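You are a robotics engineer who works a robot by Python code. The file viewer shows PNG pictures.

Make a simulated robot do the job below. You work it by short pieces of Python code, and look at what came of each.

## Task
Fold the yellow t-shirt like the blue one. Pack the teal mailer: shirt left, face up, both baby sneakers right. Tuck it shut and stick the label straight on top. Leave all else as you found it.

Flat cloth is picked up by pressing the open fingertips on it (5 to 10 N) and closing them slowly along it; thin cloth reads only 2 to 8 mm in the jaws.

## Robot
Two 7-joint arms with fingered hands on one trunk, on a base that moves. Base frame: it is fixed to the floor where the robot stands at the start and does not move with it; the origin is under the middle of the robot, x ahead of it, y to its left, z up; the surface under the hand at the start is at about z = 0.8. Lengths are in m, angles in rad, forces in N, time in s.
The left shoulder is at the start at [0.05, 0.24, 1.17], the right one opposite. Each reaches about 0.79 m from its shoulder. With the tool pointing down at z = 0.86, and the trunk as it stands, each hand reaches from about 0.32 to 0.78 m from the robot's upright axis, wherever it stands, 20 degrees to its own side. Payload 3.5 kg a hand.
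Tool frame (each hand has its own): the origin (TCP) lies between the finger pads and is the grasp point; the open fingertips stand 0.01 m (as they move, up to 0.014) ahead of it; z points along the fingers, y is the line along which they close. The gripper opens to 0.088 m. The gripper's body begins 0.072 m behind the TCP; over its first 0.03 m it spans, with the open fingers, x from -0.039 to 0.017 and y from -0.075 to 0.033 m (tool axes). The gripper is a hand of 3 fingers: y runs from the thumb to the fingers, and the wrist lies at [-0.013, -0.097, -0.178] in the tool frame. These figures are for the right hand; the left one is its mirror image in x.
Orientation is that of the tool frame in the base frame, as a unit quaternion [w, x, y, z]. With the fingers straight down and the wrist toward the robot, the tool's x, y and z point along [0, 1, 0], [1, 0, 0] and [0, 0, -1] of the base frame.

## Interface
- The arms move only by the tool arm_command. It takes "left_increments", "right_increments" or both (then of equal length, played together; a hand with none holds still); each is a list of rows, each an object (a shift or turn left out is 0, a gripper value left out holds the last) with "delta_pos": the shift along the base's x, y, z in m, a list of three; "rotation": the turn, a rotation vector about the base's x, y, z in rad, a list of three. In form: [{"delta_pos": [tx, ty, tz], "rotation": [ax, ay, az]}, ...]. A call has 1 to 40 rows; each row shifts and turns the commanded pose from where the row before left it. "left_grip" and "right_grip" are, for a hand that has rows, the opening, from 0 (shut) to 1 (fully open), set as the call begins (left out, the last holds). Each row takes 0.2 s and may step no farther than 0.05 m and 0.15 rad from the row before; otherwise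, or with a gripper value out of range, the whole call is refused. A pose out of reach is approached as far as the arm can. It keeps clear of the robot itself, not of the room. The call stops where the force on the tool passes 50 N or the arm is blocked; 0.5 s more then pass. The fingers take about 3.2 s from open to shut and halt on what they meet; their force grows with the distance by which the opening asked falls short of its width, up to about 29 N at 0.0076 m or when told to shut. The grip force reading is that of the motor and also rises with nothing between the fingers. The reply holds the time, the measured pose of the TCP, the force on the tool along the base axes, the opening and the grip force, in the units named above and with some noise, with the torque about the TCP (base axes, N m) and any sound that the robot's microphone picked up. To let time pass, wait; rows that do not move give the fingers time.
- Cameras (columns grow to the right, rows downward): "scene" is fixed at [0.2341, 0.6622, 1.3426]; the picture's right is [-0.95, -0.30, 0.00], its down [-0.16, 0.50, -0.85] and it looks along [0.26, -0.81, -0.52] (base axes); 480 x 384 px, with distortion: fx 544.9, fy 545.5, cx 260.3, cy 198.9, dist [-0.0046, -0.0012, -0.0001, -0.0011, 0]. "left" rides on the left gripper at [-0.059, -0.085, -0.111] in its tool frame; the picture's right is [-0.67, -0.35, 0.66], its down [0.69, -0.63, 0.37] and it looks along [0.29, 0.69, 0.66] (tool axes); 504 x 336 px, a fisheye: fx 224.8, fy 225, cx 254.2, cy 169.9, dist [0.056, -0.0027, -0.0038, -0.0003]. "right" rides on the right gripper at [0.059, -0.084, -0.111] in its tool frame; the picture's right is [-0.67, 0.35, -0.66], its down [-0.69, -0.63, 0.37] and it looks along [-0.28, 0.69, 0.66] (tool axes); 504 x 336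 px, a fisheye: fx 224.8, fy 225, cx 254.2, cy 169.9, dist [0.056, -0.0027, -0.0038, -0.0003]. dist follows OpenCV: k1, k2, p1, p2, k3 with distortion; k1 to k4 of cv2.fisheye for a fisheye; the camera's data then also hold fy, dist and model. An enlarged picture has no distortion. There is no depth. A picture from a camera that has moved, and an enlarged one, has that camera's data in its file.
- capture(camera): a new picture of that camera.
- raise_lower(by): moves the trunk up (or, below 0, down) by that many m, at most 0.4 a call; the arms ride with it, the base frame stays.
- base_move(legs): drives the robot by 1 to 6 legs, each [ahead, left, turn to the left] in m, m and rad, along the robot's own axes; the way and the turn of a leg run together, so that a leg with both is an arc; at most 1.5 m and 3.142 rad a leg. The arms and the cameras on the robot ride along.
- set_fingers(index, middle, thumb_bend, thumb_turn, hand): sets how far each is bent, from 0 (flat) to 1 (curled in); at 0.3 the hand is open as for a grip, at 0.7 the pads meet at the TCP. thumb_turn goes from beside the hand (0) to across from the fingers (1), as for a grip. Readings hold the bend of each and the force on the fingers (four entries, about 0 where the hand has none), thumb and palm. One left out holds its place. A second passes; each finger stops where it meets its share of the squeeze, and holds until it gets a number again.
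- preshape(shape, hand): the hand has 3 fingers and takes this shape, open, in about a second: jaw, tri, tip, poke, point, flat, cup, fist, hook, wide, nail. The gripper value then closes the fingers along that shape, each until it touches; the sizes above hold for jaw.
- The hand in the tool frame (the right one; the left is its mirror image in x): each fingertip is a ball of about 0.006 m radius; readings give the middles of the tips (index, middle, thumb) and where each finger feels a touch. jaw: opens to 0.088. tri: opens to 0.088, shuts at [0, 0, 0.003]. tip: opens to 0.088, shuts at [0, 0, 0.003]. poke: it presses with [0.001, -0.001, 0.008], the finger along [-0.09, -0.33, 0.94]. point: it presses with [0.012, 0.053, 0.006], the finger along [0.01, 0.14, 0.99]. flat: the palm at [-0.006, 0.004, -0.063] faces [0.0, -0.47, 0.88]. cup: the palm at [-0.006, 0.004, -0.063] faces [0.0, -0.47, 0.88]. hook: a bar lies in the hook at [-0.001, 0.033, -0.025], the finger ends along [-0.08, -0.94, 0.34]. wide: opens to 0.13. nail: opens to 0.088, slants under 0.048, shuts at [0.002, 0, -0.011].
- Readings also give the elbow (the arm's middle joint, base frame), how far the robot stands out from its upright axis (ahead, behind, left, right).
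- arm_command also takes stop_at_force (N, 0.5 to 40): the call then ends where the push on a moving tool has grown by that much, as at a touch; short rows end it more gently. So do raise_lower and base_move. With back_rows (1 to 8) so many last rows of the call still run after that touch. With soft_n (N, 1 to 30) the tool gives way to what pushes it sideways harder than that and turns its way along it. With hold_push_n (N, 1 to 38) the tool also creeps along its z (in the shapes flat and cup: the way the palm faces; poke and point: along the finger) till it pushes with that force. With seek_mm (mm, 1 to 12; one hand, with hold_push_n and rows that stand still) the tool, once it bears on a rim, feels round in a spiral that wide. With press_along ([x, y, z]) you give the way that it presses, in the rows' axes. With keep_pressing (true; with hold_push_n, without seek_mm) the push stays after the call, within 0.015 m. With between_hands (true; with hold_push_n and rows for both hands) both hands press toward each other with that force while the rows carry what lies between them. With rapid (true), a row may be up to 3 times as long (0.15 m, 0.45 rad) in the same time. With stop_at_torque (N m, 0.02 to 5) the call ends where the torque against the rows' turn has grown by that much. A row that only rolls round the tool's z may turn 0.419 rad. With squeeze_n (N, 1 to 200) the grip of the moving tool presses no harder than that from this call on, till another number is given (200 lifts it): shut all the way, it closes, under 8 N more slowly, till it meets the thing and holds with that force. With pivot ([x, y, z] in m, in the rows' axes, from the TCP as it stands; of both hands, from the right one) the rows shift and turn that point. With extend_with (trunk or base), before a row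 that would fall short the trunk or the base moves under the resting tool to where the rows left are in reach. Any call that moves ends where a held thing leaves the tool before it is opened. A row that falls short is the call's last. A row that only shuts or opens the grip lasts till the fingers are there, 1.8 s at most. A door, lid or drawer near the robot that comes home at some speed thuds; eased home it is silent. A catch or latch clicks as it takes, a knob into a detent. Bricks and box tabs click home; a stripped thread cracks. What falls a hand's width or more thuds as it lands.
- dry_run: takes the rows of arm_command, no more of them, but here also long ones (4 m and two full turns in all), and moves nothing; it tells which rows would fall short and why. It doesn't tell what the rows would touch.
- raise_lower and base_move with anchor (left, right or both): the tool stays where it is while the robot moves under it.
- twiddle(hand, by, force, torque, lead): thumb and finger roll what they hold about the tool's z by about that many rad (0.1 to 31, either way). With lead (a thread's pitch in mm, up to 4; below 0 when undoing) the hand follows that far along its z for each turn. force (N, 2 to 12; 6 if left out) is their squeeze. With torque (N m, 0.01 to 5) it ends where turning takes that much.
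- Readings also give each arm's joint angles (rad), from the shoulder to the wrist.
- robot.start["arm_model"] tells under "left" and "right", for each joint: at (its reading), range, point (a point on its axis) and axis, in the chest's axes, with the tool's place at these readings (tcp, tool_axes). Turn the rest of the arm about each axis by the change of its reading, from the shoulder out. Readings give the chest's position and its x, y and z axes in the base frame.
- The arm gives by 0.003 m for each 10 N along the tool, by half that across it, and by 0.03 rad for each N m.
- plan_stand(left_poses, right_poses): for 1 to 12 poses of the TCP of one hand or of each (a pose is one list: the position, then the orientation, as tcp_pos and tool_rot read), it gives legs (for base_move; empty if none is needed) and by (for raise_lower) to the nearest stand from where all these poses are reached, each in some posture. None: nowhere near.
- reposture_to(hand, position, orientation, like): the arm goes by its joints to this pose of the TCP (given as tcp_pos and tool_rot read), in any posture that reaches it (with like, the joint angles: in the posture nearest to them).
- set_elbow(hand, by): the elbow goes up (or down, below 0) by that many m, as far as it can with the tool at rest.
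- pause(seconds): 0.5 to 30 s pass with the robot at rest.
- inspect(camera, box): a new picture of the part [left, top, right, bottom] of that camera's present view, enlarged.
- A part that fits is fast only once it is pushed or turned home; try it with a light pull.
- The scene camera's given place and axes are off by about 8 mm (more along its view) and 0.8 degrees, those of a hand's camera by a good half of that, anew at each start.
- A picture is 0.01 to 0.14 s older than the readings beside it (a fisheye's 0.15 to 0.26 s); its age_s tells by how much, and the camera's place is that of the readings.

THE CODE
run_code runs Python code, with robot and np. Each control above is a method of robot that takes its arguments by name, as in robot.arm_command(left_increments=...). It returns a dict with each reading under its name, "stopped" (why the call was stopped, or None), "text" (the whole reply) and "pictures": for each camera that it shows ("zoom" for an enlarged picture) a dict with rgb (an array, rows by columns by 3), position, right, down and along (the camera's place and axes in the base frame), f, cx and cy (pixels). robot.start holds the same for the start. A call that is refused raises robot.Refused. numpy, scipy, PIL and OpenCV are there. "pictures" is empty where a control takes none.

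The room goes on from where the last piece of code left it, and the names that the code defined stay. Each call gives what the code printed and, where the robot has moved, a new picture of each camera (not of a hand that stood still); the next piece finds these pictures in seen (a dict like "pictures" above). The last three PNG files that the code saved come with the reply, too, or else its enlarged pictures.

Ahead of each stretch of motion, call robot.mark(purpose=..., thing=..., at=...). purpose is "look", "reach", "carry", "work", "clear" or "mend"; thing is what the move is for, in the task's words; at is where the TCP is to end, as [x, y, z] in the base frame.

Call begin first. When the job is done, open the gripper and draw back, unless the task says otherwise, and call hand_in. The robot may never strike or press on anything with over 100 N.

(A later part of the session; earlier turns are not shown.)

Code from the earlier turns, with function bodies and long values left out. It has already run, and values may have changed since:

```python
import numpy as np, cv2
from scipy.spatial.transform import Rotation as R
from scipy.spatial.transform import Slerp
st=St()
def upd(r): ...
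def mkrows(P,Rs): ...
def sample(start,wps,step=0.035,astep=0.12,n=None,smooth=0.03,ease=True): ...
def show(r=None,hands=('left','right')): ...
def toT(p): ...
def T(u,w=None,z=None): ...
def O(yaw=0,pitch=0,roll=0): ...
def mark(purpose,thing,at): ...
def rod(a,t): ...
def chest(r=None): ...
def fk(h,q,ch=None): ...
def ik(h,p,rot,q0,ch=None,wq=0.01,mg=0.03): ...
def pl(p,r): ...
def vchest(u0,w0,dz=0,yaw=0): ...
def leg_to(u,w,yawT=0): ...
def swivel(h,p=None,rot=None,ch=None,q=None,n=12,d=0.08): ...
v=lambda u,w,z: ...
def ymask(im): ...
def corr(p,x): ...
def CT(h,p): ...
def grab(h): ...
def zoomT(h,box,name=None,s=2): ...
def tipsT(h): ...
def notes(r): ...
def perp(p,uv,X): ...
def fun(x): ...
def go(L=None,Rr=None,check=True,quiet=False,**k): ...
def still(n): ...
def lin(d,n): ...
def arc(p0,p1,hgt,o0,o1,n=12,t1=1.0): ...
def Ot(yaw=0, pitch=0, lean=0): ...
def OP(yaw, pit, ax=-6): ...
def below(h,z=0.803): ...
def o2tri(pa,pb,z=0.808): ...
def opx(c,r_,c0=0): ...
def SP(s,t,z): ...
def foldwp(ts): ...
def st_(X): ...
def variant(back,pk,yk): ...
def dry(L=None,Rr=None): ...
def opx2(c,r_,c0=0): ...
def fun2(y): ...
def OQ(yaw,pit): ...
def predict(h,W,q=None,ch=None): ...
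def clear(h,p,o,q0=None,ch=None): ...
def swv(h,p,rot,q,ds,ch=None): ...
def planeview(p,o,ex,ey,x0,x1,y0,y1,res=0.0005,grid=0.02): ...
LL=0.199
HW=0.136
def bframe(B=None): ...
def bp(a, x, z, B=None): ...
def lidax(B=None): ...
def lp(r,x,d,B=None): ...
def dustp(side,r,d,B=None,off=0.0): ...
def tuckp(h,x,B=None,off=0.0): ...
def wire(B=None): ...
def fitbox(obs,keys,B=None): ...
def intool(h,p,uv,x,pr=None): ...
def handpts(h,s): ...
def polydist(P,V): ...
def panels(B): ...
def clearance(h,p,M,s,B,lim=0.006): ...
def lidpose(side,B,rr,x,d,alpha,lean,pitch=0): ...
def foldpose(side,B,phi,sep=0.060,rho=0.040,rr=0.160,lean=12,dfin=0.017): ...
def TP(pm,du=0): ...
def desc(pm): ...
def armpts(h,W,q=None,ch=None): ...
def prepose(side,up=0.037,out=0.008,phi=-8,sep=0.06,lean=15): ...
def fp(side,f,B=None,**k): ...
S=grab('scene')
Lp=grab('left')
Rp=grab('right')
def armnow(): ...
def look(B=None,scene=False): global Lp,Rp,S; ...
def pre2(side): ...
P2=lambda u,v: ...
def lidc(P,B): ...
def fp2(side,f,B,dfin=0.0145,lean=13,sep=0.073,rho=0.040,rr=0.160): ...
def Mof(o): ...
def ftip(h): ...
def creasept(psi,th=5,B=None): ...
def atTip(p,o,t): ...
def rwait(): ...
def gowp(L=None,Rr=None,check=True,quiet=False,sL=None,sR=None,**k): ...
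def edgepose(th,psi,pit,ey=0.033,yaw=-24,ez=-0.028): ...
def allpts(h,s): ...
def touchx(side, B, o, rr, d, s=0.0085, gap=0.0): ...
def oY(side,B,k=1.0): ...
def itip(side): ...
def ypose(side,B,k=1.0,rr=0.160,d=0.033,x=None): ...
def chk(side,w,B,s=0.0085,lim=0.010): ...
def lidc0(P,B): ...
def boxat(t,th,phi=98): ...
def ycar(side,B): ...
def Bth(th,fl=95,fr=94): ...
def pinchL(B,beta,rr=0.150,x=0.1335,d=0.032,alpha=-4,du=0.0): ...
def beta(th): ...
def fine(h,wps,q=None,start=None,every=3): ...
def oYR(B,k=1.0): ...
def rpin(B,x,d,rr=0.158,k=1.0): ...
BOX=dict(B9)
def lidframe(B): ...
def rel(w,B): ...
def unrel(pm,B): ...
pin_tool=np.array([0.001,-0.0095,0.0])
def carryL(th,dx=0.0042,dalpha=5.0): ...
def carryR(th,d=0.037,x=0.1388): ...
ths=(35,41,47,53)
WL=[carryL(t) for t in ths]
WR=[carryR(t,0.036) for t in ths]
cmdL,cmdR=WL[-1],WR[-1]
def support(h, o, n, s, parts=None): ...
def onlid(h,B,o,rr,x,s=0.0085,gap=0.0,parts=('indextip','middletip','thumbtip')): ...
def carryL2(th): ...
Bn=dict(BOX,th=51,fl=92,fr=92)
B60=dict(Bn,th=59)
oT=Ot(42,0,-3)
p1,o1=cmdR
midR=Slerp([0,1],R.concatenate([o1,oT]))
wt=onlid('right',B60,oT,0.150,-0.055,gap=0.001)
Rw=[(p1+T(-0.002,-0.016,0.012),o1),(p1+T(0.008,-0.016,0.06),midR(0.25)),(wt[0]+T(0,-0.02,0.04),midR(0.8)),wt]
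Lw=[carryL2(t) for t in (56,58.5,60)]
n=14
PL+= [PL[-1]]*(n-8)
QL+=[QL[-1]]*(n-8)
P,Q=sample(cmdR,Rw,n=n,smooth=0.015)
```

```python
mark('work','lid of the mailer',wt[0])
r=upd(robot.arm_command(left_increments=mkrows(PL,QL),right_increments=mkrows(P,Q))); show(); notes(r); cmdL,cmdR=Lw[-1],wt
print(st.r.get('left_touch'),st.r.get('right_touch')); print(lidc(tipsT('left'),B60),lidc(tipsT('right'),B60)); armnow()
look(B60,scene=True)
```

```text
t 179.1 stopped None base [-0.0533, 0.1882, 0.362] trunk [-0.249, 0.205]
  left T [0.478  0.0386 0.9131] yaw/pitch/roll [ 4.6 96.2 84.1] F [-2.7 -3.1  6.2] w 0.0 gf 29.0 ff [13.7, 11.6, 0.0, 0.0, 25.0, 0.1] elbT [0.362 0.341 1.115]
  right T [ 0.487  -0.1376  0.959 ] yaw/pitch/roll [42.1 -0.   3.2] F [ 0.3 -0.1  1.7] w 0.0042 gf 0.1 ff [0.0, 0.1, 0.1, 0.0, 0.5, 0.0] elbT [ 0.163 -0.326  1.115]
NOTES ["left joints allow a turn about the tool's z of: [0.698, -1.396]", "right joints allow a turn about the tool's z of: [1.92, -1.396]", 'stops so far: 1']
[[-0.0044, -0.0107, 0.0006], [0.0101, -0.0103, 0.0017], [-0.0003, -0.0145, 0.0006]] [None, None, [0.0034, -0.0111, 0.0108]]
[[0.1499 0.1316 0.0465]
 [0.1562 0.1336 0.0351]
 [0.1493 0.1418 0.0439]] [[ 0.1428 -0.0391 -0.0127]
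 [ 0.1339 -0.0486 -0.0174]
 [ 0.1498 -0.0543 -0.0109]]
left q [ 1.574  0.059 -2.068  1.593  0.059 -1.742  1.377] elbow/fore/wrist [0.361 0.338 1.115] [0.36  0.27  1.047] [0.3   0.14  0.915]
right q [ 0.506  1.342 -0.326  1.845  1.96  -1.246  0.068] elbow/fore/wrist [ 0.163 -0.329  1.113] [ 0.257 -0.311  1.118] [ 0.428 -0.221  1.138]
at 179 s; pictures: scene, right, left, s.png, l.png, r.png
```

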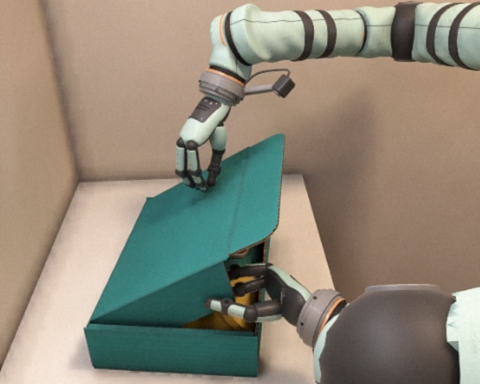

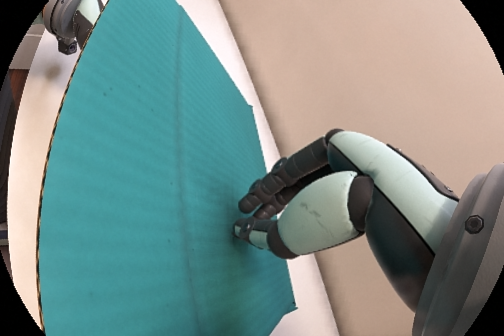

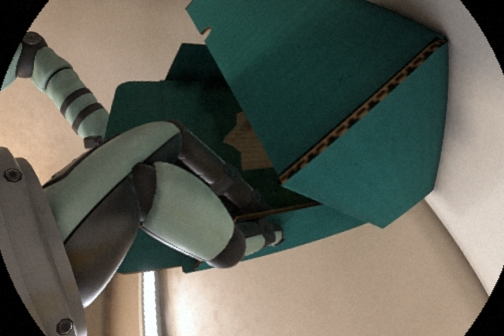

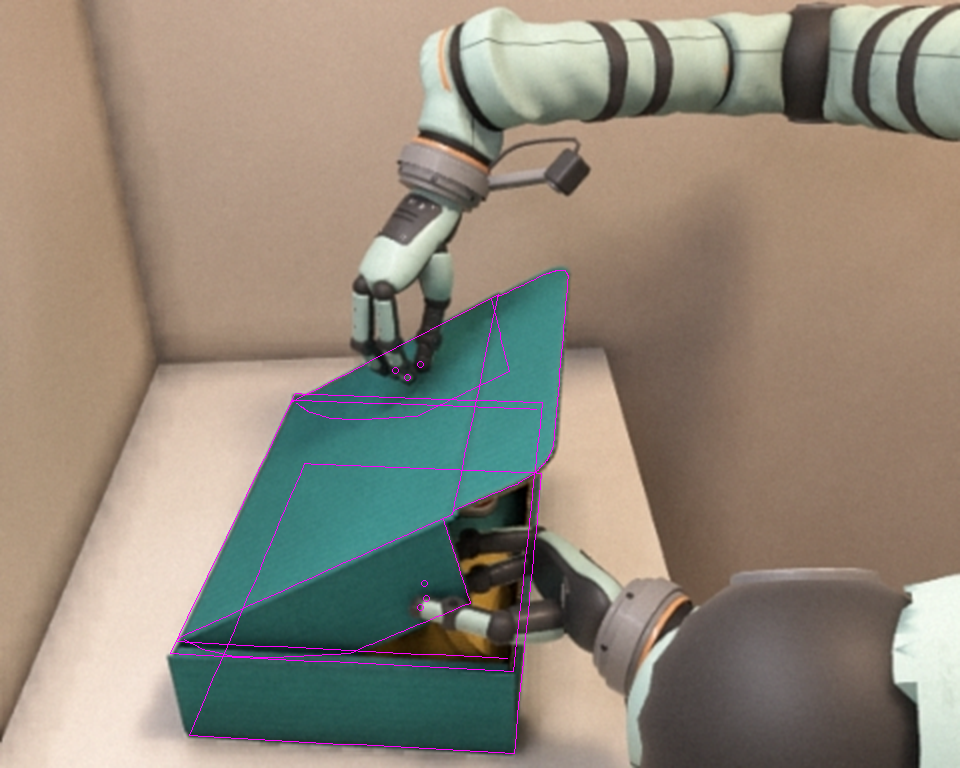

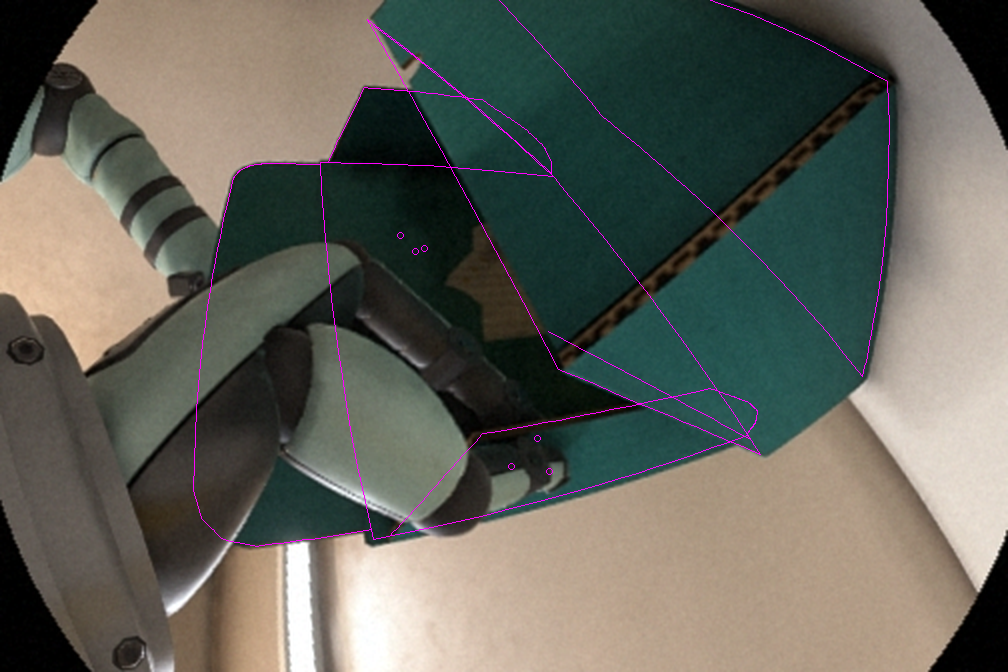

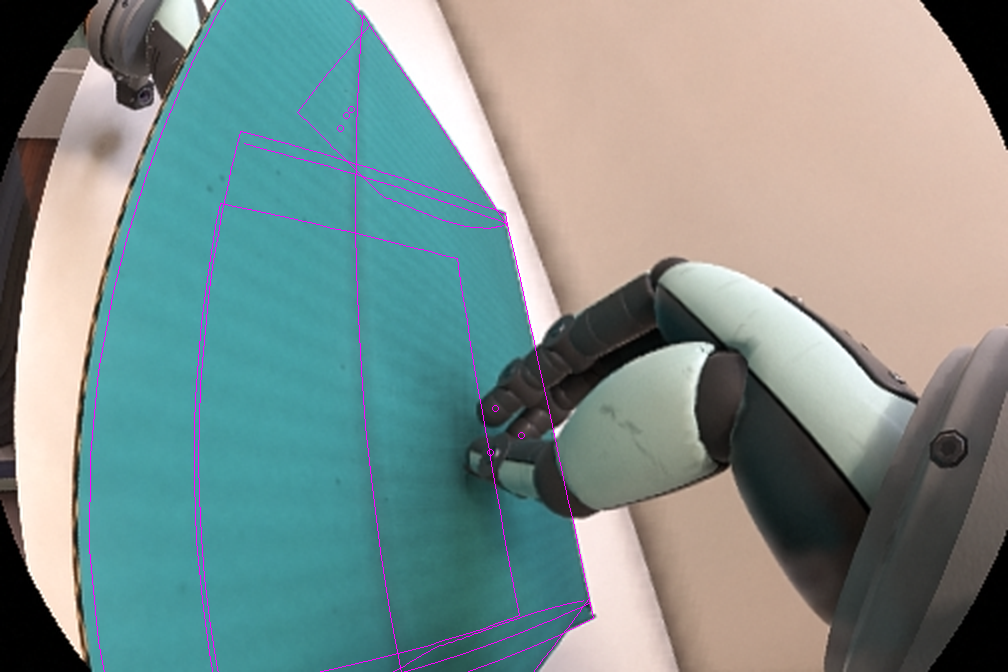

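```python
p0,o0=cmdL; M0=Mof(o0); o_,eu,ew,ez=bframe(BOX)
Lw=[(p0+T(0.003*ew),o0),(p0+T(0.006*ew+0.001*ez),o0),(p0+T(0.009*ew-0.004*M0[:,2]+0.002*ez),o0),(p0+T(0.011*ew-0.022*M0[:,2]+0.003*ez),o0),(p0+T(0.013*ew-0.044*M0[:,2]+0.005*ez),o0),(p0+T(0.04*ew-0.052*M0[:,2]+0.010*ez),o0),(p0+T(0.078*ew-0.050*M0[:,2]+0.02*ez),o0)]
for w in Lw: print(np.round(toT(w[0]),3),chk(1,w,dict(B60,fl=88),0.018))
print(armpts('left',Lw)[0])
mark('clear','side flap of the mailer',Lw[-1][0])
r=gowp(Lw,None,sL=cmdL,left_grip=0.26); cmdL=Lw[-1]
print(st.r.get('right_touch')); look(B60,scene=True)
```

```text
[0.48  0.041 0.912] ['thumbtip/dustL 0', 'thumb/dustL 6']
[0.481 0.044 0.913] ['thumbtip/dustL 3', 'thumb/dustL 9']
[0.477 0.047 0.914] ['thumbtip/dustL 6']
[0.459 0.05  0.915] ['thumbtip/dustL 5']
[0.438 0.052 0.917] []
[0.433 0.079 0.922] []
[0.441 0.117 0.932] []
[[ 0.362  0.34   1.115  0.272  0.143  1.585  0.053 -1.729  0.     0.   ]
 [ 0.363  0.342  1.116  0.275  0.146  1.597  0.051 -1.733  0.     0.   ]
 [ 0.364  0.345  1.116  0.278  0.149  1.619  0.053 -1.75   0.001  0.   ]
 [ 0.363  0.348  1.11   0.28   0.151  1.674  0.066 -1.81   0.002  0.   ]
 [ 0.361  0.351  1.103  0.282  0.154  1.737  0.082 -1.882  0.002  0.   ]
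 [ 0.368  0.373  1.106  0.306  0.181  1.841  0.064 -1.933  0.003  0.   ]
 [ 0.376  0.405  1.122  0.34   0.218  1.955  0.029 -1.952  0.003  0.   ]]
t 181.2 stopped None base [-0.0533, 0.1882, 0.362] trunk [-0.249, 0.205]
  left T [0.439  0.1168 0.9325] yaw/pitch/roll [ 0.9 92.5 83.9] F [-0.6 -3.1  3. ] w 0.0227 gf 0.1 ff [0.0, 0.1, 0.1, 0.0, 0.1, 0.0] elbT [0.376 0.41  1.119]
  right T [ 0.4871 -0.1379  0.9584] yaw/pitch/roll [42.   0.   3.3] F [0.4 0.9 2. ] w 0.0047 gf 0.0 ff [0.1, 0.1, 0.0, 0.1, 1.1, 0.0] elbT [ 0.163 -0.326  1.114]
NOTES ["left joints allow a turn about the tool's z of: [1.222, -1.92]", 'stops so far: 1']
[None, None, [0.0039, -0.0116, 0.0094]]
at 181 s; pictures: scene, left, s.png, l.png, r.png
```

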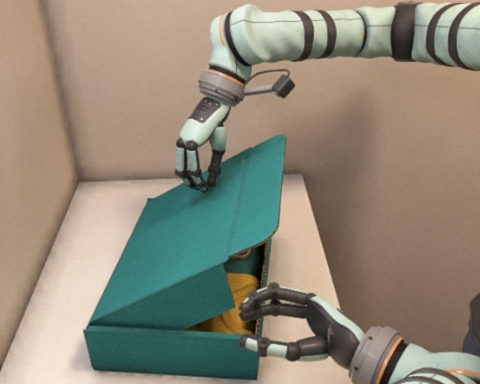

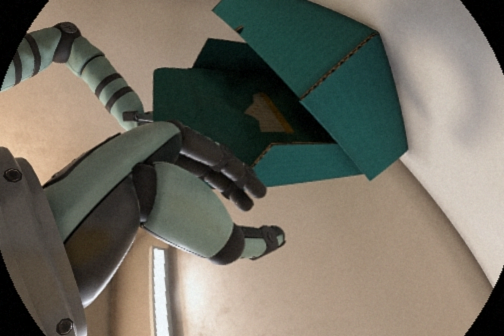

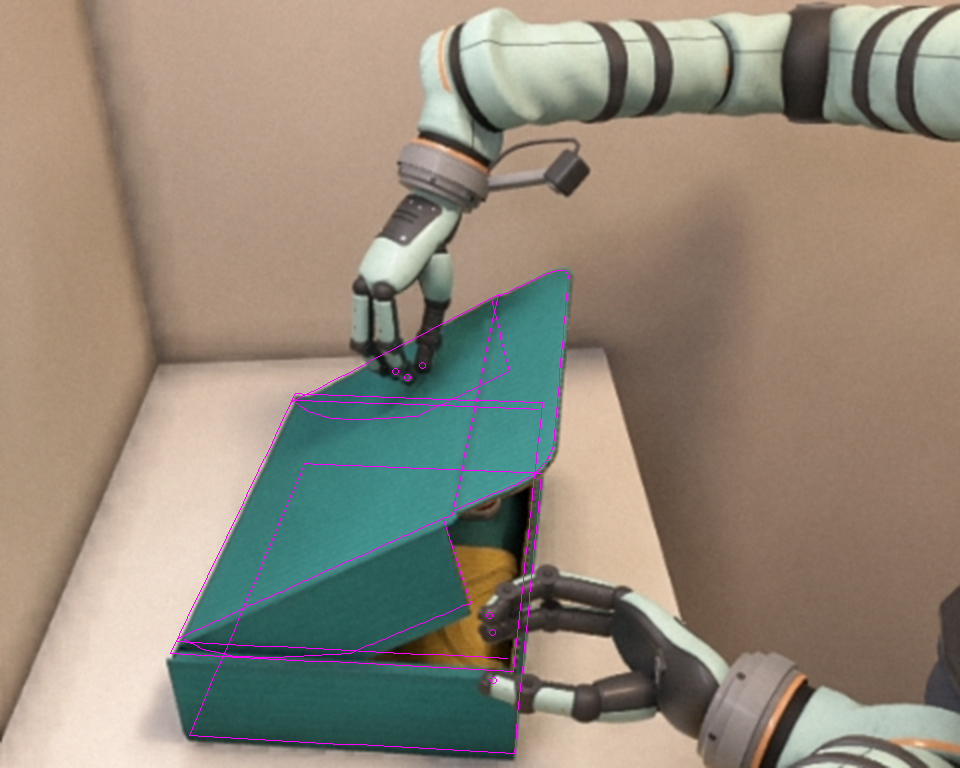

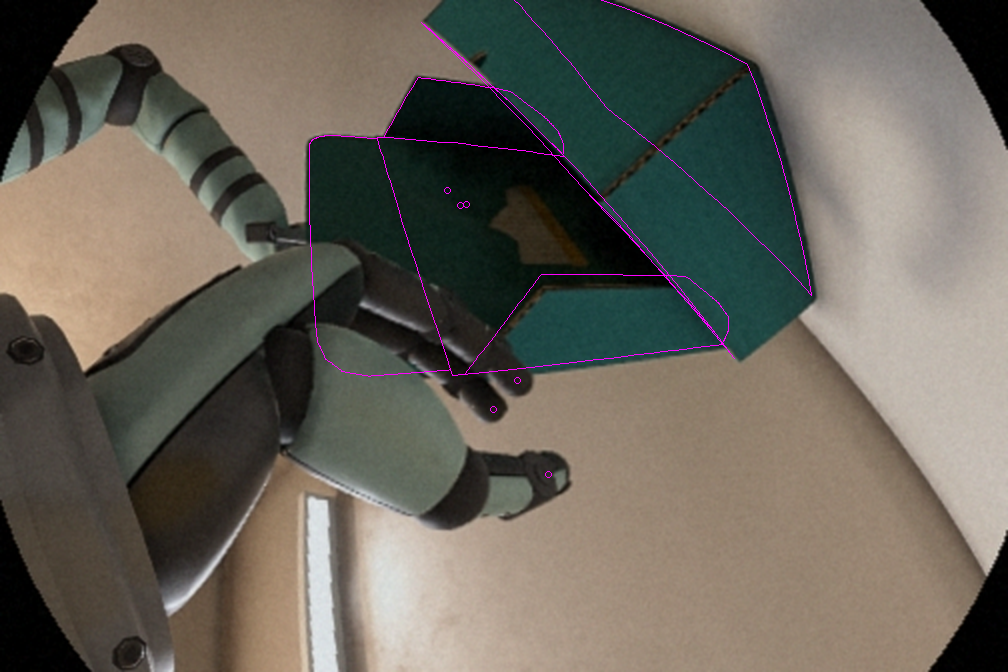

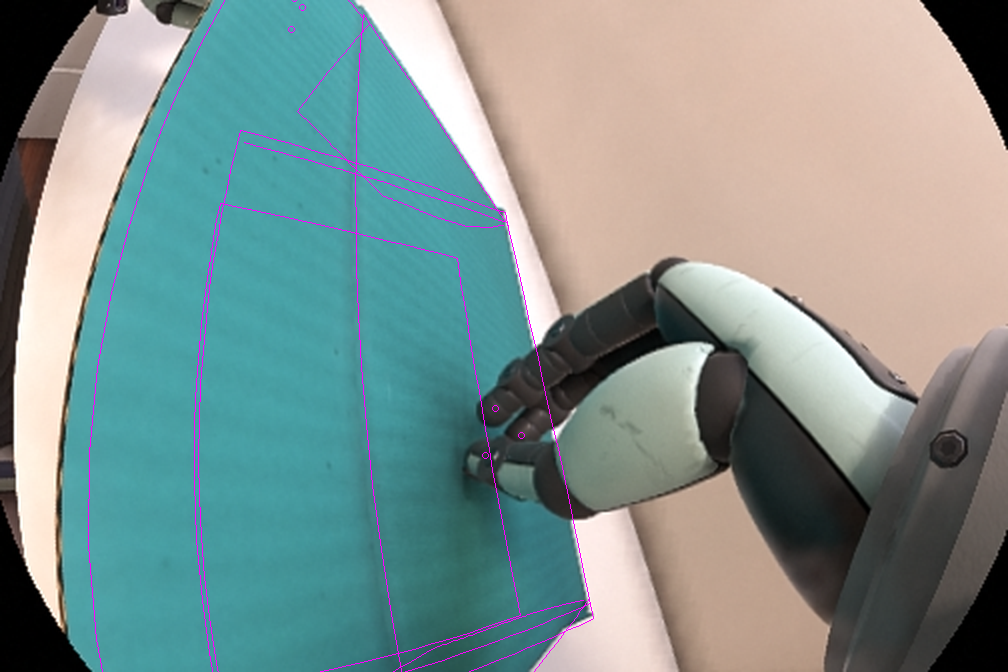

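```python
XP=0.06
def vpose(th,psi,pit,yaw=-26,back=0.0,pre=0.0,B=None):
    B=dict(B or BOX,th=th,ps=psi); o=O(yaw,pit); E=tuckp(0.061,XP,B,off=0.0005)
    H=bp(0,XP,0,B); dirn=(H-E)/np.linalg.norm(H-E)
    w=atTip(E+pre*dirn,o,np.array([-0.002,0.0,0.0072])); return (w[0]-T(back*Mof(o)[:,2]),o)
def backstop(up=0.0,gap=0.0,yaw=None,lean=0,B=None):
    B=B or BOX; o=Ot(B['yaw']+93.5,0,lean)
    return (T(bp(-0.0025-0.0088-gap,XP,-0.016+up,B)),o)
seqV=[(50,3,32,0.03),(50,4,32,0),(51,20,38,0),(52,40,46,0),(53,60,55,0),(54,80,62,0),(55,100,65,0)]
WV=[vpose(t,s,p,back=b) for t,s,p,b in seqV]
for a,w in zip(seqV,WV): print(a,np.round(toT(w[0]),3),chk(1,w,dict(BOX,th=a[0],ps=a[1],fl=90,fr=90),0.0065))
q=fine('left',[(cmdL[0]+T(-0.01,0,0.07),None)]+WV,every=6)
print(dry([(cmdL[0]+T(-0.01,0,0.07),cmdL[1])]+WV,None))
wb=backstop(); print(np.round(toT(wb[0]),3),chk(-1,wb,dict(BOX,th=45,fl=90,fr=90),0.04,lim=0.02))
q=fine('right',[backstop(0.10,0.01),wb],every=4); print(dry(None,[backstop(0.10,0.01),wb]))
```

```text
(50, 3, 32, 0.03) [ 0.402 -0.008  1.068] []
(50, 4, 32, 0) [ 0.416 -0.015  1.041] ['indextip/tuck 0', 'middletip/tuck 3', 'thumbtip/tuck -1']
(51, 20, 38, 0) [ 0.405 -0.013  1.022] ['indextip/tuck 0', 'middletip/tuck 2', 'thumbtip/tuck -1']
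(52, 40, 46, 0) [ 0.399 -0.012  0.997] ['indextip/tuck 1', 'middletip/tuck 0', 'thumbtip/tuck -1']
(53, 60, 55, 0) [ 0.401 -0.012  0.972] ['indextip/tuck 0', 'middletip/tuck -1', 'thumbtip/tuck -1']
(54, 80, 62, 0) [ 0.41  -0.013  0.949] ['indextip/tuck -0', 'middletip/tuck -3', 'middle/tuck 8', 'thumbtip/tuck -0']
(55, 100, 65, 0) [ 0.426 -0.015  0.933] ['indextip/tuck -2', 'index/tuck 7', 'middletip/tuck -6', 'middle/tuck 2', 'thumbtip/tuck -0']
[0.439 0.117 0.932] [ 1.53  0.29 -2.08  1.97  0.01 -1.95  1.37] [0.376 0.408 1.119] [0.264 0.219 0.934] 0.0
[0.429 0.111 1.005] [ 1.62  0.37 -1.92  2.16  0.17 -1.97  1.3 ] [0.383 0.419 1.158] [0.253 0.21  1.01 ] 0.0
[0.423 0.083 1.02 ] [ 1.51  0.32 -1.67  2.14  0.32 -2.    1.4 ] [0.378 0.41  1.126] [0.242 0.17  1.047] 0.0
[0.417 0.055 1.034] [ 1.4   0.23 -1.44  2.09  0.45 -2.04  1.5 ] [0.368 0.392 1.092] [0.238 0.136 1.085] 0.0
[0.41  0.027 1.049] [ 1.31  0.1  -1.24  2.01  0.55 -2.08  1.62] [0.351 0.365 1.063] [0.24  0.107 1.124] 0.0
[ 0.404 -0.001  1.064] [ 1.23 -0.04 -1.06  1.93  0.62 -2.11  1.75] [0.331 0.333 1.04 ] [0.247 0.085 1.159] 0.0
[ 0.403 -0.013  1.015] [ 1.19  0.   -1.26  1.88  0.35 -1.93  1.92] [0.326 0.347 1.025] [0.239 0.081 1.089] 0.0
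[ 0.408 -0.013  0.954] [ 1.15  0.02 -1.6   1.68 -0.17 -1.85  2.28] [0.317 0.357 1.007] [0.232 0.087 0.958] 0.0
[ 0.426 -0.015  0.933] [ 1.14 -0.   -1.67  1.53 -0.28 -1.8   2.4 ] [0.314 0.352 1.004] [0.25  0.085 0.92 ] 0.0
every row is in reach
[ 0.629 -0.048  0.855] ['indextip/lid 12', 'index/lid -5', 'middletip/lid 19', 'middle/lid 10', 'thumbtip/lid 15', 'thumb/lid 4']
[ 0.487 -0.138  0.958] [ 0.51  1.33 -0.33  1.84  1.96 -1.25  0.07] [ 0.165 -0.328  1.111] [ 0.43  -0.22   1.135] 0.0
[ 0.534 -0.111  0.957] [ 0.75  1.14 -0.44  1.6   2.05 -1.45 -0.14] [ 0.226 -0.294  1.088] [ 0.494 -0.202  1.134] 0.0
[ 0.58  -0.084  0.956] [ 0.96  0.95 -0.52  1.29  2.14 -1.64 -0.37] [ 0.284 -0.245  1.085] [ 0.56  -0.181  1.133] 0.0
[ 0.627 -0.056  0.955] [ 1.2   0.73 -0.56  0.83  2.2  -1.84 -0.66] [ 0.341 -0.175  1.105] [ 0.626 -0.155  1.133] 0.0
[ 0.635 -0.048  0.913] [ 1.23  0.62 -0.57  0.61  2.15 -1.82 -0.86] [ 0.353 -0.144  1.1  ] [ 0.64  -0.146  1.091] 0.0
[ 0.629 -0.048  0.855] [ 1.19  0.55 -0.57  0.48  2.09 -1.71 -1.03] [ 0.352 -0.129  1.08 ] [ 0.635 -0.145  1.033] 0.0
every row is in reach
at 181 s; pictures: scene
```

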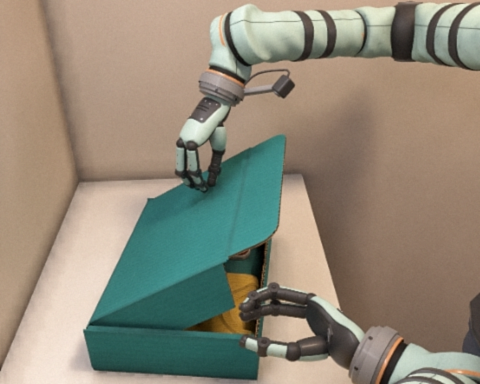

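```python
BT=dict(BOX,u=0.596,w=-0.101,yaw=-4.5,fl=90,fr=90)
XB=0.05
def backstop(up=0.0,gap=0.0,B=None):
    B=B or BOX; o=Ot(B['yaw']+86.5,0,0); o_,eu,ew,ez=bframe(B)
    return (T(bp(-0.0025-0.0108-gap,XB,-0.020+up,B)),o)
wb=backstop(B=BT); print(np.round(toT(wb[0]),3),chk(-1,wb,dict(BT,th=45),0.052,lim=0.02))
P,names=allpts('right',0.05); Wp=toT(wb[0])+P[:,:3]@Mof(wb[1]).T; o_,eu,ew,ez=bframe(BT)
for i in range(len(P)):
    c=(Wp[i]-o_)@eu-P[i,3]
    if c<0.005 and Wp[i,2]<0.885: print(names[i],round(c,4),round(Wp[i,2],3))
q=fine('right',[backstop(0.09,0.012),backstop(0,0.01),wb],every=4); print(dry(None,[backstop(0.09,0.012),backstop(0,0.01),wb]))
seqV=[(48,3,32,0.03),(48,4,32,0),(50,20,38,0),(51,40,46,0),(52,60,55,0),(53,80,63,0),(54,100,68,0)]
WV=[vpose(t,s,p,yaw=BT['yaw']-4,back=b,B=BT) for t,s,p,b in seqV]
for a,w in zip(seqV,WV): print(a,np.round(toT(w[0]),3),chk(1,w,dict(BT,th=a[0],ps=a[1]),0.0065))
q=fine('left',[(cmdL[0]+T(-0.01,0,0.07),None)]+WV,every=6)
print(dry([(cmdL[0]+T(-0.01,0,0.07),cmdL[1])]+WV,None))
```

```text
[ 0.613 -0.052  0.851] ['indextip/lid 18', 'index/lid 1', 'middle/lid 17', 'thumbtip/lid 16', 'thumb/lid 1', 'cam/lid 12']
index 0.0031 0.866
index 0.0026 0.872
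index 0.0021 0.878
index 0.0016 0.884
thumbtip 0.0037 0.849
thumb 0.0024 0.869
thumb 0.0023 0.875
thumb 0.0023 0.88
[ 0.487 -0.138  0.958] [ 0.51  1.33 -0.33  1.84  1.96 -1.25  0.07] [ 0.165 -0.328  1.111] [ 0.43  -0.22   1.135] 0.0
[ 0.539 -0.112  0.953] [ 0.75  1.13 -0.45  1.58  2.03 -1.44 -0.14] [ 0.228 -0.291  1.086] [ 0.498 -0.202  1.129] 0.0
[ 0.591 -0.085  0.947] [ 0.97  0.92 -0.52  1.24  2.1  -1.61 -0.39] [ 0.289 -0.239  1.081] [ 0.567 -0.181  1.124] 0.0
[ 0.641 -0.06   0.939] [ 1.22  0.68 -0.55  0.71  2.13 -1.78 -0.72] [ 0.347 -0.162  1.105] [ 0.634 -0.157  1.117] 0.0
[ 0.641 -0.059  0.882] [ 1.18  0.61 -0.56  0.58  2.07 -1.68 -0.89] [ 0.348 -0.145  1.086] [ 0.634 -0.157  1.06 ] 0.0
[ 0.613 -0.052  0.851] [ 1.05  0.65 -0.57  0.78  2.06 -1.65 -0.87] [ 0.327 -0.166  1.056] [ 0.612 -0.15   1.029] 0.0
every row is in reach
(48, 3, 32, 0.03) [ 0.387 -0.021  1.074] []
(48, 4, 32, 0) [ 0.402 -0.023  1.048] ['indextip/tuck 1', 'middletip/tuck 1', 'thumbtip/tuck -0']
(50, 20, 38, 0) [ 0.388 -0.022  1.026] ['indextip/tuck 1', 'middletip/tuck 1', 'thumbtip/tuck 0']
(51, 40, 46, 0) [ 0.381 -0.022  1.001] ['indextip/tuck 1', 'middletip/tuck 1', 'thumbtip/tuck 0']
(52, 60, 55, 0) [ 0.382 -0.022  0.975] ['indextip/tuck 0', 'middletip/tuck -0', 'thumbtip/tuck 0']
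(53, 80, 63, 0) [ 0.391 -0.022  0.953] ['indextip/tuck -1', 'middletip/tuck -1', 'thumbtip/tuck 0']
(54, 100, 68, 0) [ 0.407 -0.023  0.936] ['indextip/tuck -2', 'index/tuck 7', 'middletip/tuck -3', 'middle/tuck 6', 'thumbtip/tuck 0']
[0.439 0.117 0.932] [ 1.53  0.29 -2.08  1.97  0.01 -1.95  1.37] [0.376 0.408 1.119] [0.264 0.219 0.934] 0.0
[0.429 0.111 1.005] [ 1.61  0.37 -1.91  2.16  0.17 -1.99  1.3 ] [0.383 0.418 1.154] [0.251 0.208 1.008] 0.0
[0.42  0.082 1.02 ] [ 1.44  0.26 -1.64  2.1   0.3  -2.11  1.38] [0.371 0.4   1.1  ] [0.232 0.157 1.037] 0.0
[0.41  0.052 1.036] [ 1.29  0.1  -1.41  2.01  0.37 -2.23  1.48] [0.346 0.366 1.051] [0.219 0.109 1.072] 0.0
[0.401 0.023 1.051] [ 1.16 -0.1  -1.21  1.89  0.38 -2.32  1.6 ] [0.311 0.32  1.018] [0.213 0.067 1.112] 0.0
[ 0.392 -0.006  1.066] [ 1.08 -0.31 -1.04  1.76  0.36 -2.37  1.74] [0.272 0.273 1.006] [0.212 0.033 1.153] 0.0
[ 0.396 -0.023  1.039] [ 1.12 -0.3  -1.09  1.66  0.43 -2.36  2.02] [0.277 0.272 1.013] [0.219 0.016 1.131] 0.0
[ 0.382 -0.022  0.976] [ 1.09 -0.23 -1.48  1.56  0.12 -2.3   2.32] [0.277 0.293 0.995] [0.185 0.021 1.   ] 0.0
[ 0.407 -0.023  0.936] [ 1.09 -0.26 -1.67  1.27 -0.06 -2.23  2.54] [0.271 0.288 0.993] [0.21  0.019 0.913] 0.0
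left hand would fall short: row 8 (row 8: the arm would meet the robot's body; short by 0.019 m and 0.07 rad; the last pose is in reach with the trunk moved by -0.05 m; with extend_with the robot looks for a place from which the rows are in reach)
at 181 s; pictures: scene
```

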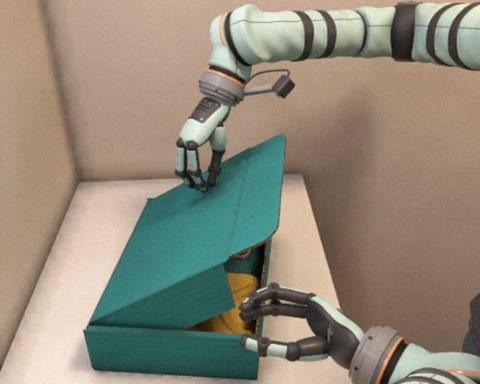

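```python
for BT,XP,yr in ((dict(BOX,fl=90,fr=90),0.06,-5),(dict(BOX,fl=90,fr=90),0.08,-5),(dict(BOX,u=0.605,fl=90,fr=90),0.08,-5),(dict(BOX,u=0.605,fl=90,fr=90),0.09,-7)):
    seqV=[(48,3,32,0.03),(48,4,32,0),(50,20,38,0),(51,40,46,0),(52,60,55,0),(53,80,63,0),(54,100,68,0)]
    WV=[vpose(t,s,p,yaw=BT['yaw']+yr,back=b,B=BT) for t,s,p,b in seqV]
    print(BT['u'],XP,yr,dry([(cmdL[0]+T(-0.01,0,0.07),cmdL[1])]+WV,None))
```

```text
0.6100022298845215 0.06 -5 every row is in reach
0.6100022298845215 0.08 -5 every row is in reach
0.605 0.08 -5 every row is in reach
0.605 0.09 -7 every row is in reach
at 181 s; pictures: scene
```

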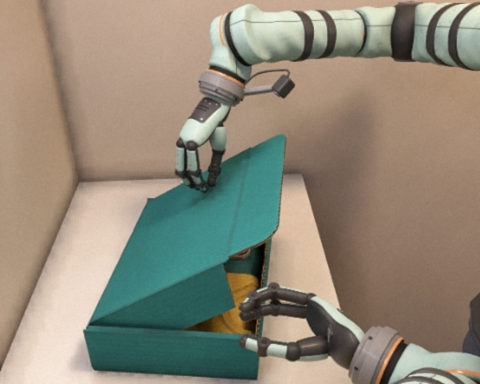

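```python
BT=dict(BOX,u=0.606,fl=90,fr=90); XP=0.075; XB=0.06
p1,o1=cmdR; wb=backstop(B=BT); midR=Slerp([0,1],R.concatenate([o1,wb[1]]))
p0,o0=cmdL; wv=vpose(48,3,32,yaw=BT['yaw']-5,back=0.04,B=BT); midL=Slerp([0,1],R.concatenate([o0,wv[1]]))
Rw=[(p1+T(0.006,0,0.008),midR(0.03)),(p1+T(0.016,0.002,0.018),midR(0.10)),(p1+T(0.028,0.006,0.026),midR(0.2)),(p1+T(0.042,0.012,0.029),midR(0.3))]
Lw=[(p0+T(-0.002,0.002,0.010),midL(0.04)),(p0+T(-0.005,0.003,0.028),midL(0.11)),(p0+T(-0.010,0.003,0.048),midL(0.18)),(p0+T(-0.016,0.002,0.068),midL(0.25))]
print([chk(1,w,dict(BOX,th=t,fl=90,fr=90),0.015) for w in Lw for t in (45,59)])
mark('reach','front flap of the mailer',wv[0])
r=gowp(Lw,Rw,sL=cmdL,sR=cmdR,left_grip=0.0); cmdL,cmdR=Lw[-1],Rw[-1]
print(st.r.get('right_touch')); look(dict(BOX,th=48,fl=90,fr=90),scene=True)
```

```text
[[], [], [], [], [], [], [], []]
t 182.5 stopped None base [-0.0533, 0.1882, 0.362] trunk [-0.249, 0.205]
  left T [0.423  0.119  1.0006] yaw/pitch/roll [-25.8  56.6  63.3] F [-1.1 -2.5  0.9] w 0.0 gf 8.7 ff [0.0, 0.1, 0.0, 0.0, 0.0, 0.0] elbT [0.373 0.438 1.102]
  right T [ 0.5294 -0.1251  0.9878] yaw/pitch/roll [53.5  0.2  2.1] F [-0.3  1.3  1.1] w 0.0045 gf 0.1 ff [0.1, 0.1, 0.0, 0.0, 0.0, 0.0] elbT [ 0.216 -0.302  1.111]
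NOTES ["left joints allow a turn about the tool's z of: [1.92, -1.745]", "right joints allow a turn about the tool's z of: [2.094, -1.047]", 'stops so far: 1']
None
at 182 s; pictures: scene, right, left, s.png, l.png, r.png
```

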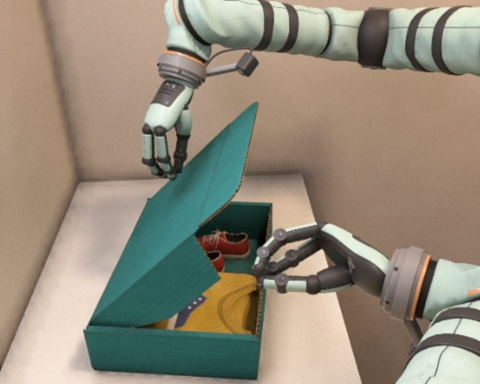

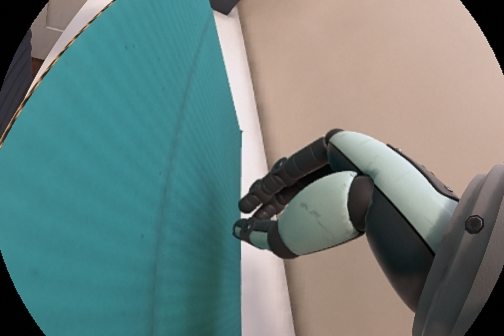

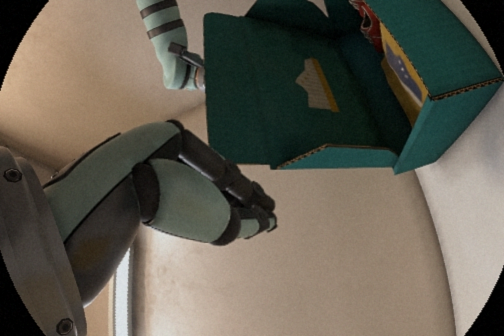

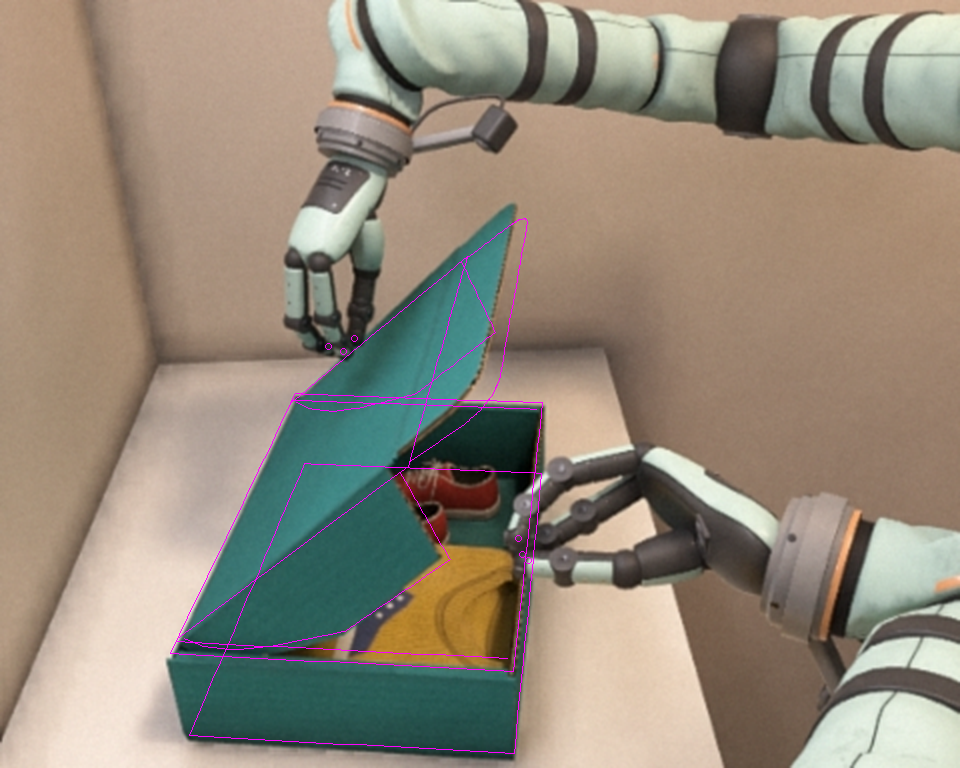

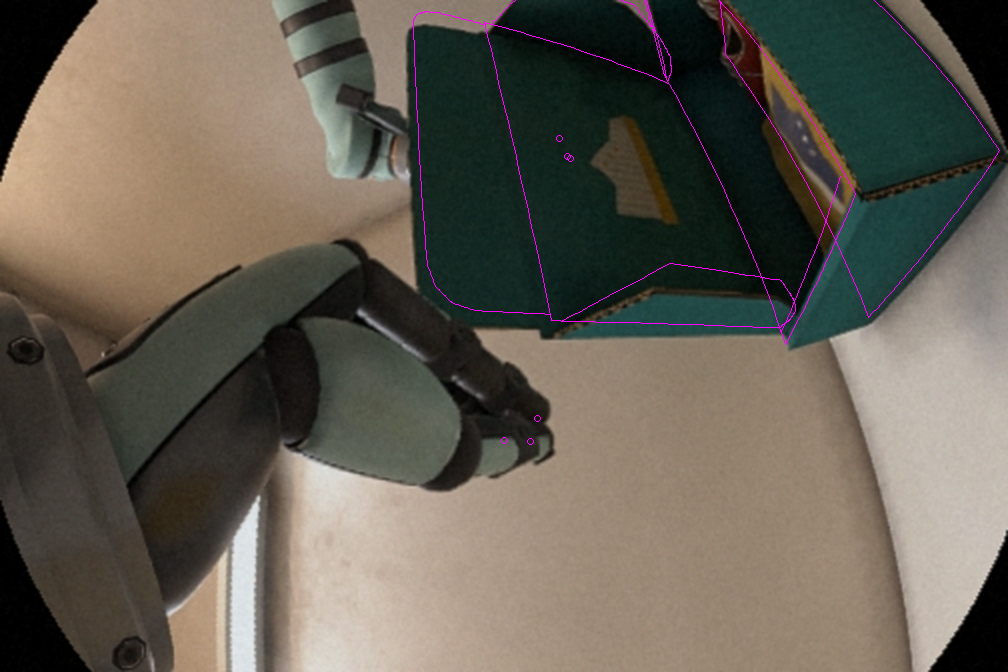

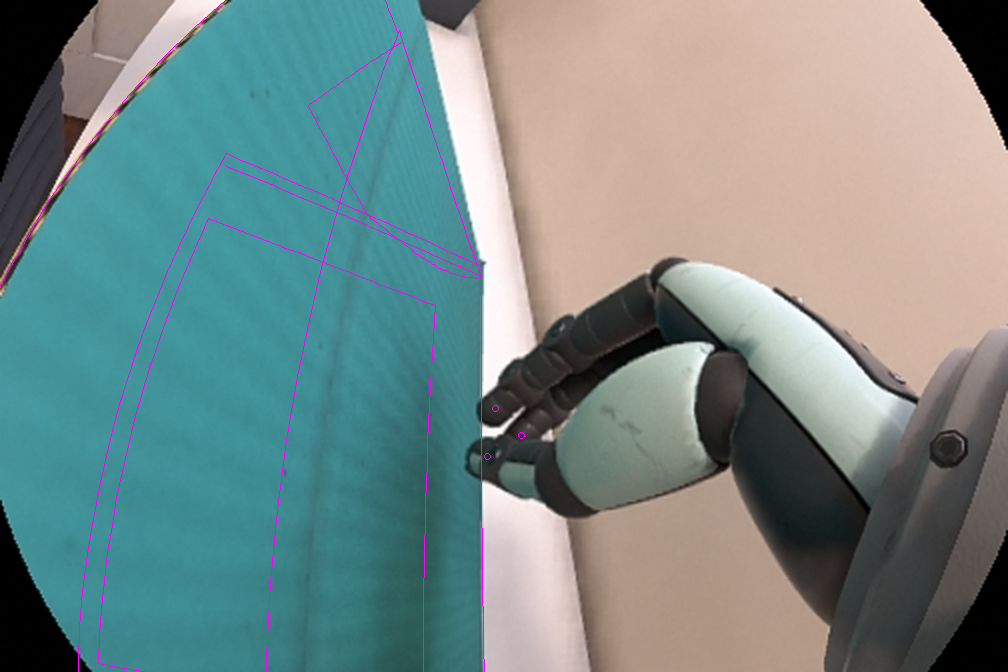

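```python
obs=[(S,P2(167,658),lambda b:bp(0,.149,0,b)),(S,P2(188,739),lambda b:bp(0,.149,-0.07,b)),(S,P2(516,756),lambda b:bp(0.204,.149,-0.07,b)),(S,P2(389,466),lambda b:lp(LL,HW,0,b)),(S,P2(544,406),lambda b:bp(0.204,-.149,0,b)),
(Lp,P2(542,338),lambda b:lp(LL,HW+0.001,0,b)),(Lp,P2(652,293),lambda b:dustp(1,0.172,0.06,b)),(Lp,P2(489,33),lambda b:lp(LL,-HW,0,b)),(Lp,P2(862,197),lambda b:bp(0.204,.149,0,b)),(Lp,P2(790,349),lambda b:bp(0,.149,0,b)),(Lp,P2(1002,160),lambda b:bp(0.204,.149,-0.07,b)),
(Rp,P2(485,262),lambda b:bp(0,.149,0,b))]
B10=fitbox(obs,['u','w','yaw','th','fl'],dict(BOX,th=45,fl=82,fr=82))
BOX=dict(B10); BT=dict(BOX,u=BOX['u']-0.004)
wb=backstop(B=BT); midR=Slerp([0,1],R.concatenate([cmdR[1],wb[1]]))
Rw=[(T(bp(0.01,XB-0.015,0.085)),midR(0.7)),backstop(0.04,0.014),backstop(0.0,0.009),wb]
wv=vpose(BOX['th'],2,27,yaw=BT['yaw']-5,back=0.022,B=BT); midL=Slerp([0,1],R.concatenate([cmdL[1],wv[1]]))
Lw=[(T(0.392,0.085,1.062),midL(0.5)),(vpose(BOX['th'],2,27,yaw=BT['yaw']-5,back=0.04,B=BT)[0]+T(0,0.015,0),midL(0.9)),wv]
n=14
PL,QL=sample(cmdL,Lw,n=n,smooth=0.02); P,Q=sample(cmdR,Rw,n=n,smooth=0.015)
print([chk(1,w,BOX,0.0065) for w in zip(PL,QL)])
print([chk(-1,w,BOX,min(0.052,0.0085+0.004*i)) for i,w in enumerate(zip(P,Q))])
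print(robot.dry_run(left_increments=mkrows(PL,QL),right_increments=mkrows(P,Q))['text'][:150])
look(BOX,scene=True)
```

```text
{'u': 0.611, 'w': -0.1016, 'yaw': -7.7905, 'th': 45.3106, 'fl': 84.893, 'fr': 82, 'ps': 2} res mm [0.5 1.1 2.2 4.2 2.3 1.9 3.2 6.1 1.9 2.  1.3 2.4]
[[], [], [], [], [], [], [], [], [], [], [], [], [], [], []]
[[], [], [], [], [], [], [], [], [], [], [], [], [], ['index/lid 6', 'thumb/lid 6'], ['index/lid -3', 'thumb/lid -3']]
every row is in reach
left fingertips at the last pose, as now bent (base frame): [[0.394, 0.148, 1.077], [0.393, 0.162, 1.079], [0.387, 0.153, 1.075]
at 182 s; pictures: scene, s.png, l.png, r.png
```

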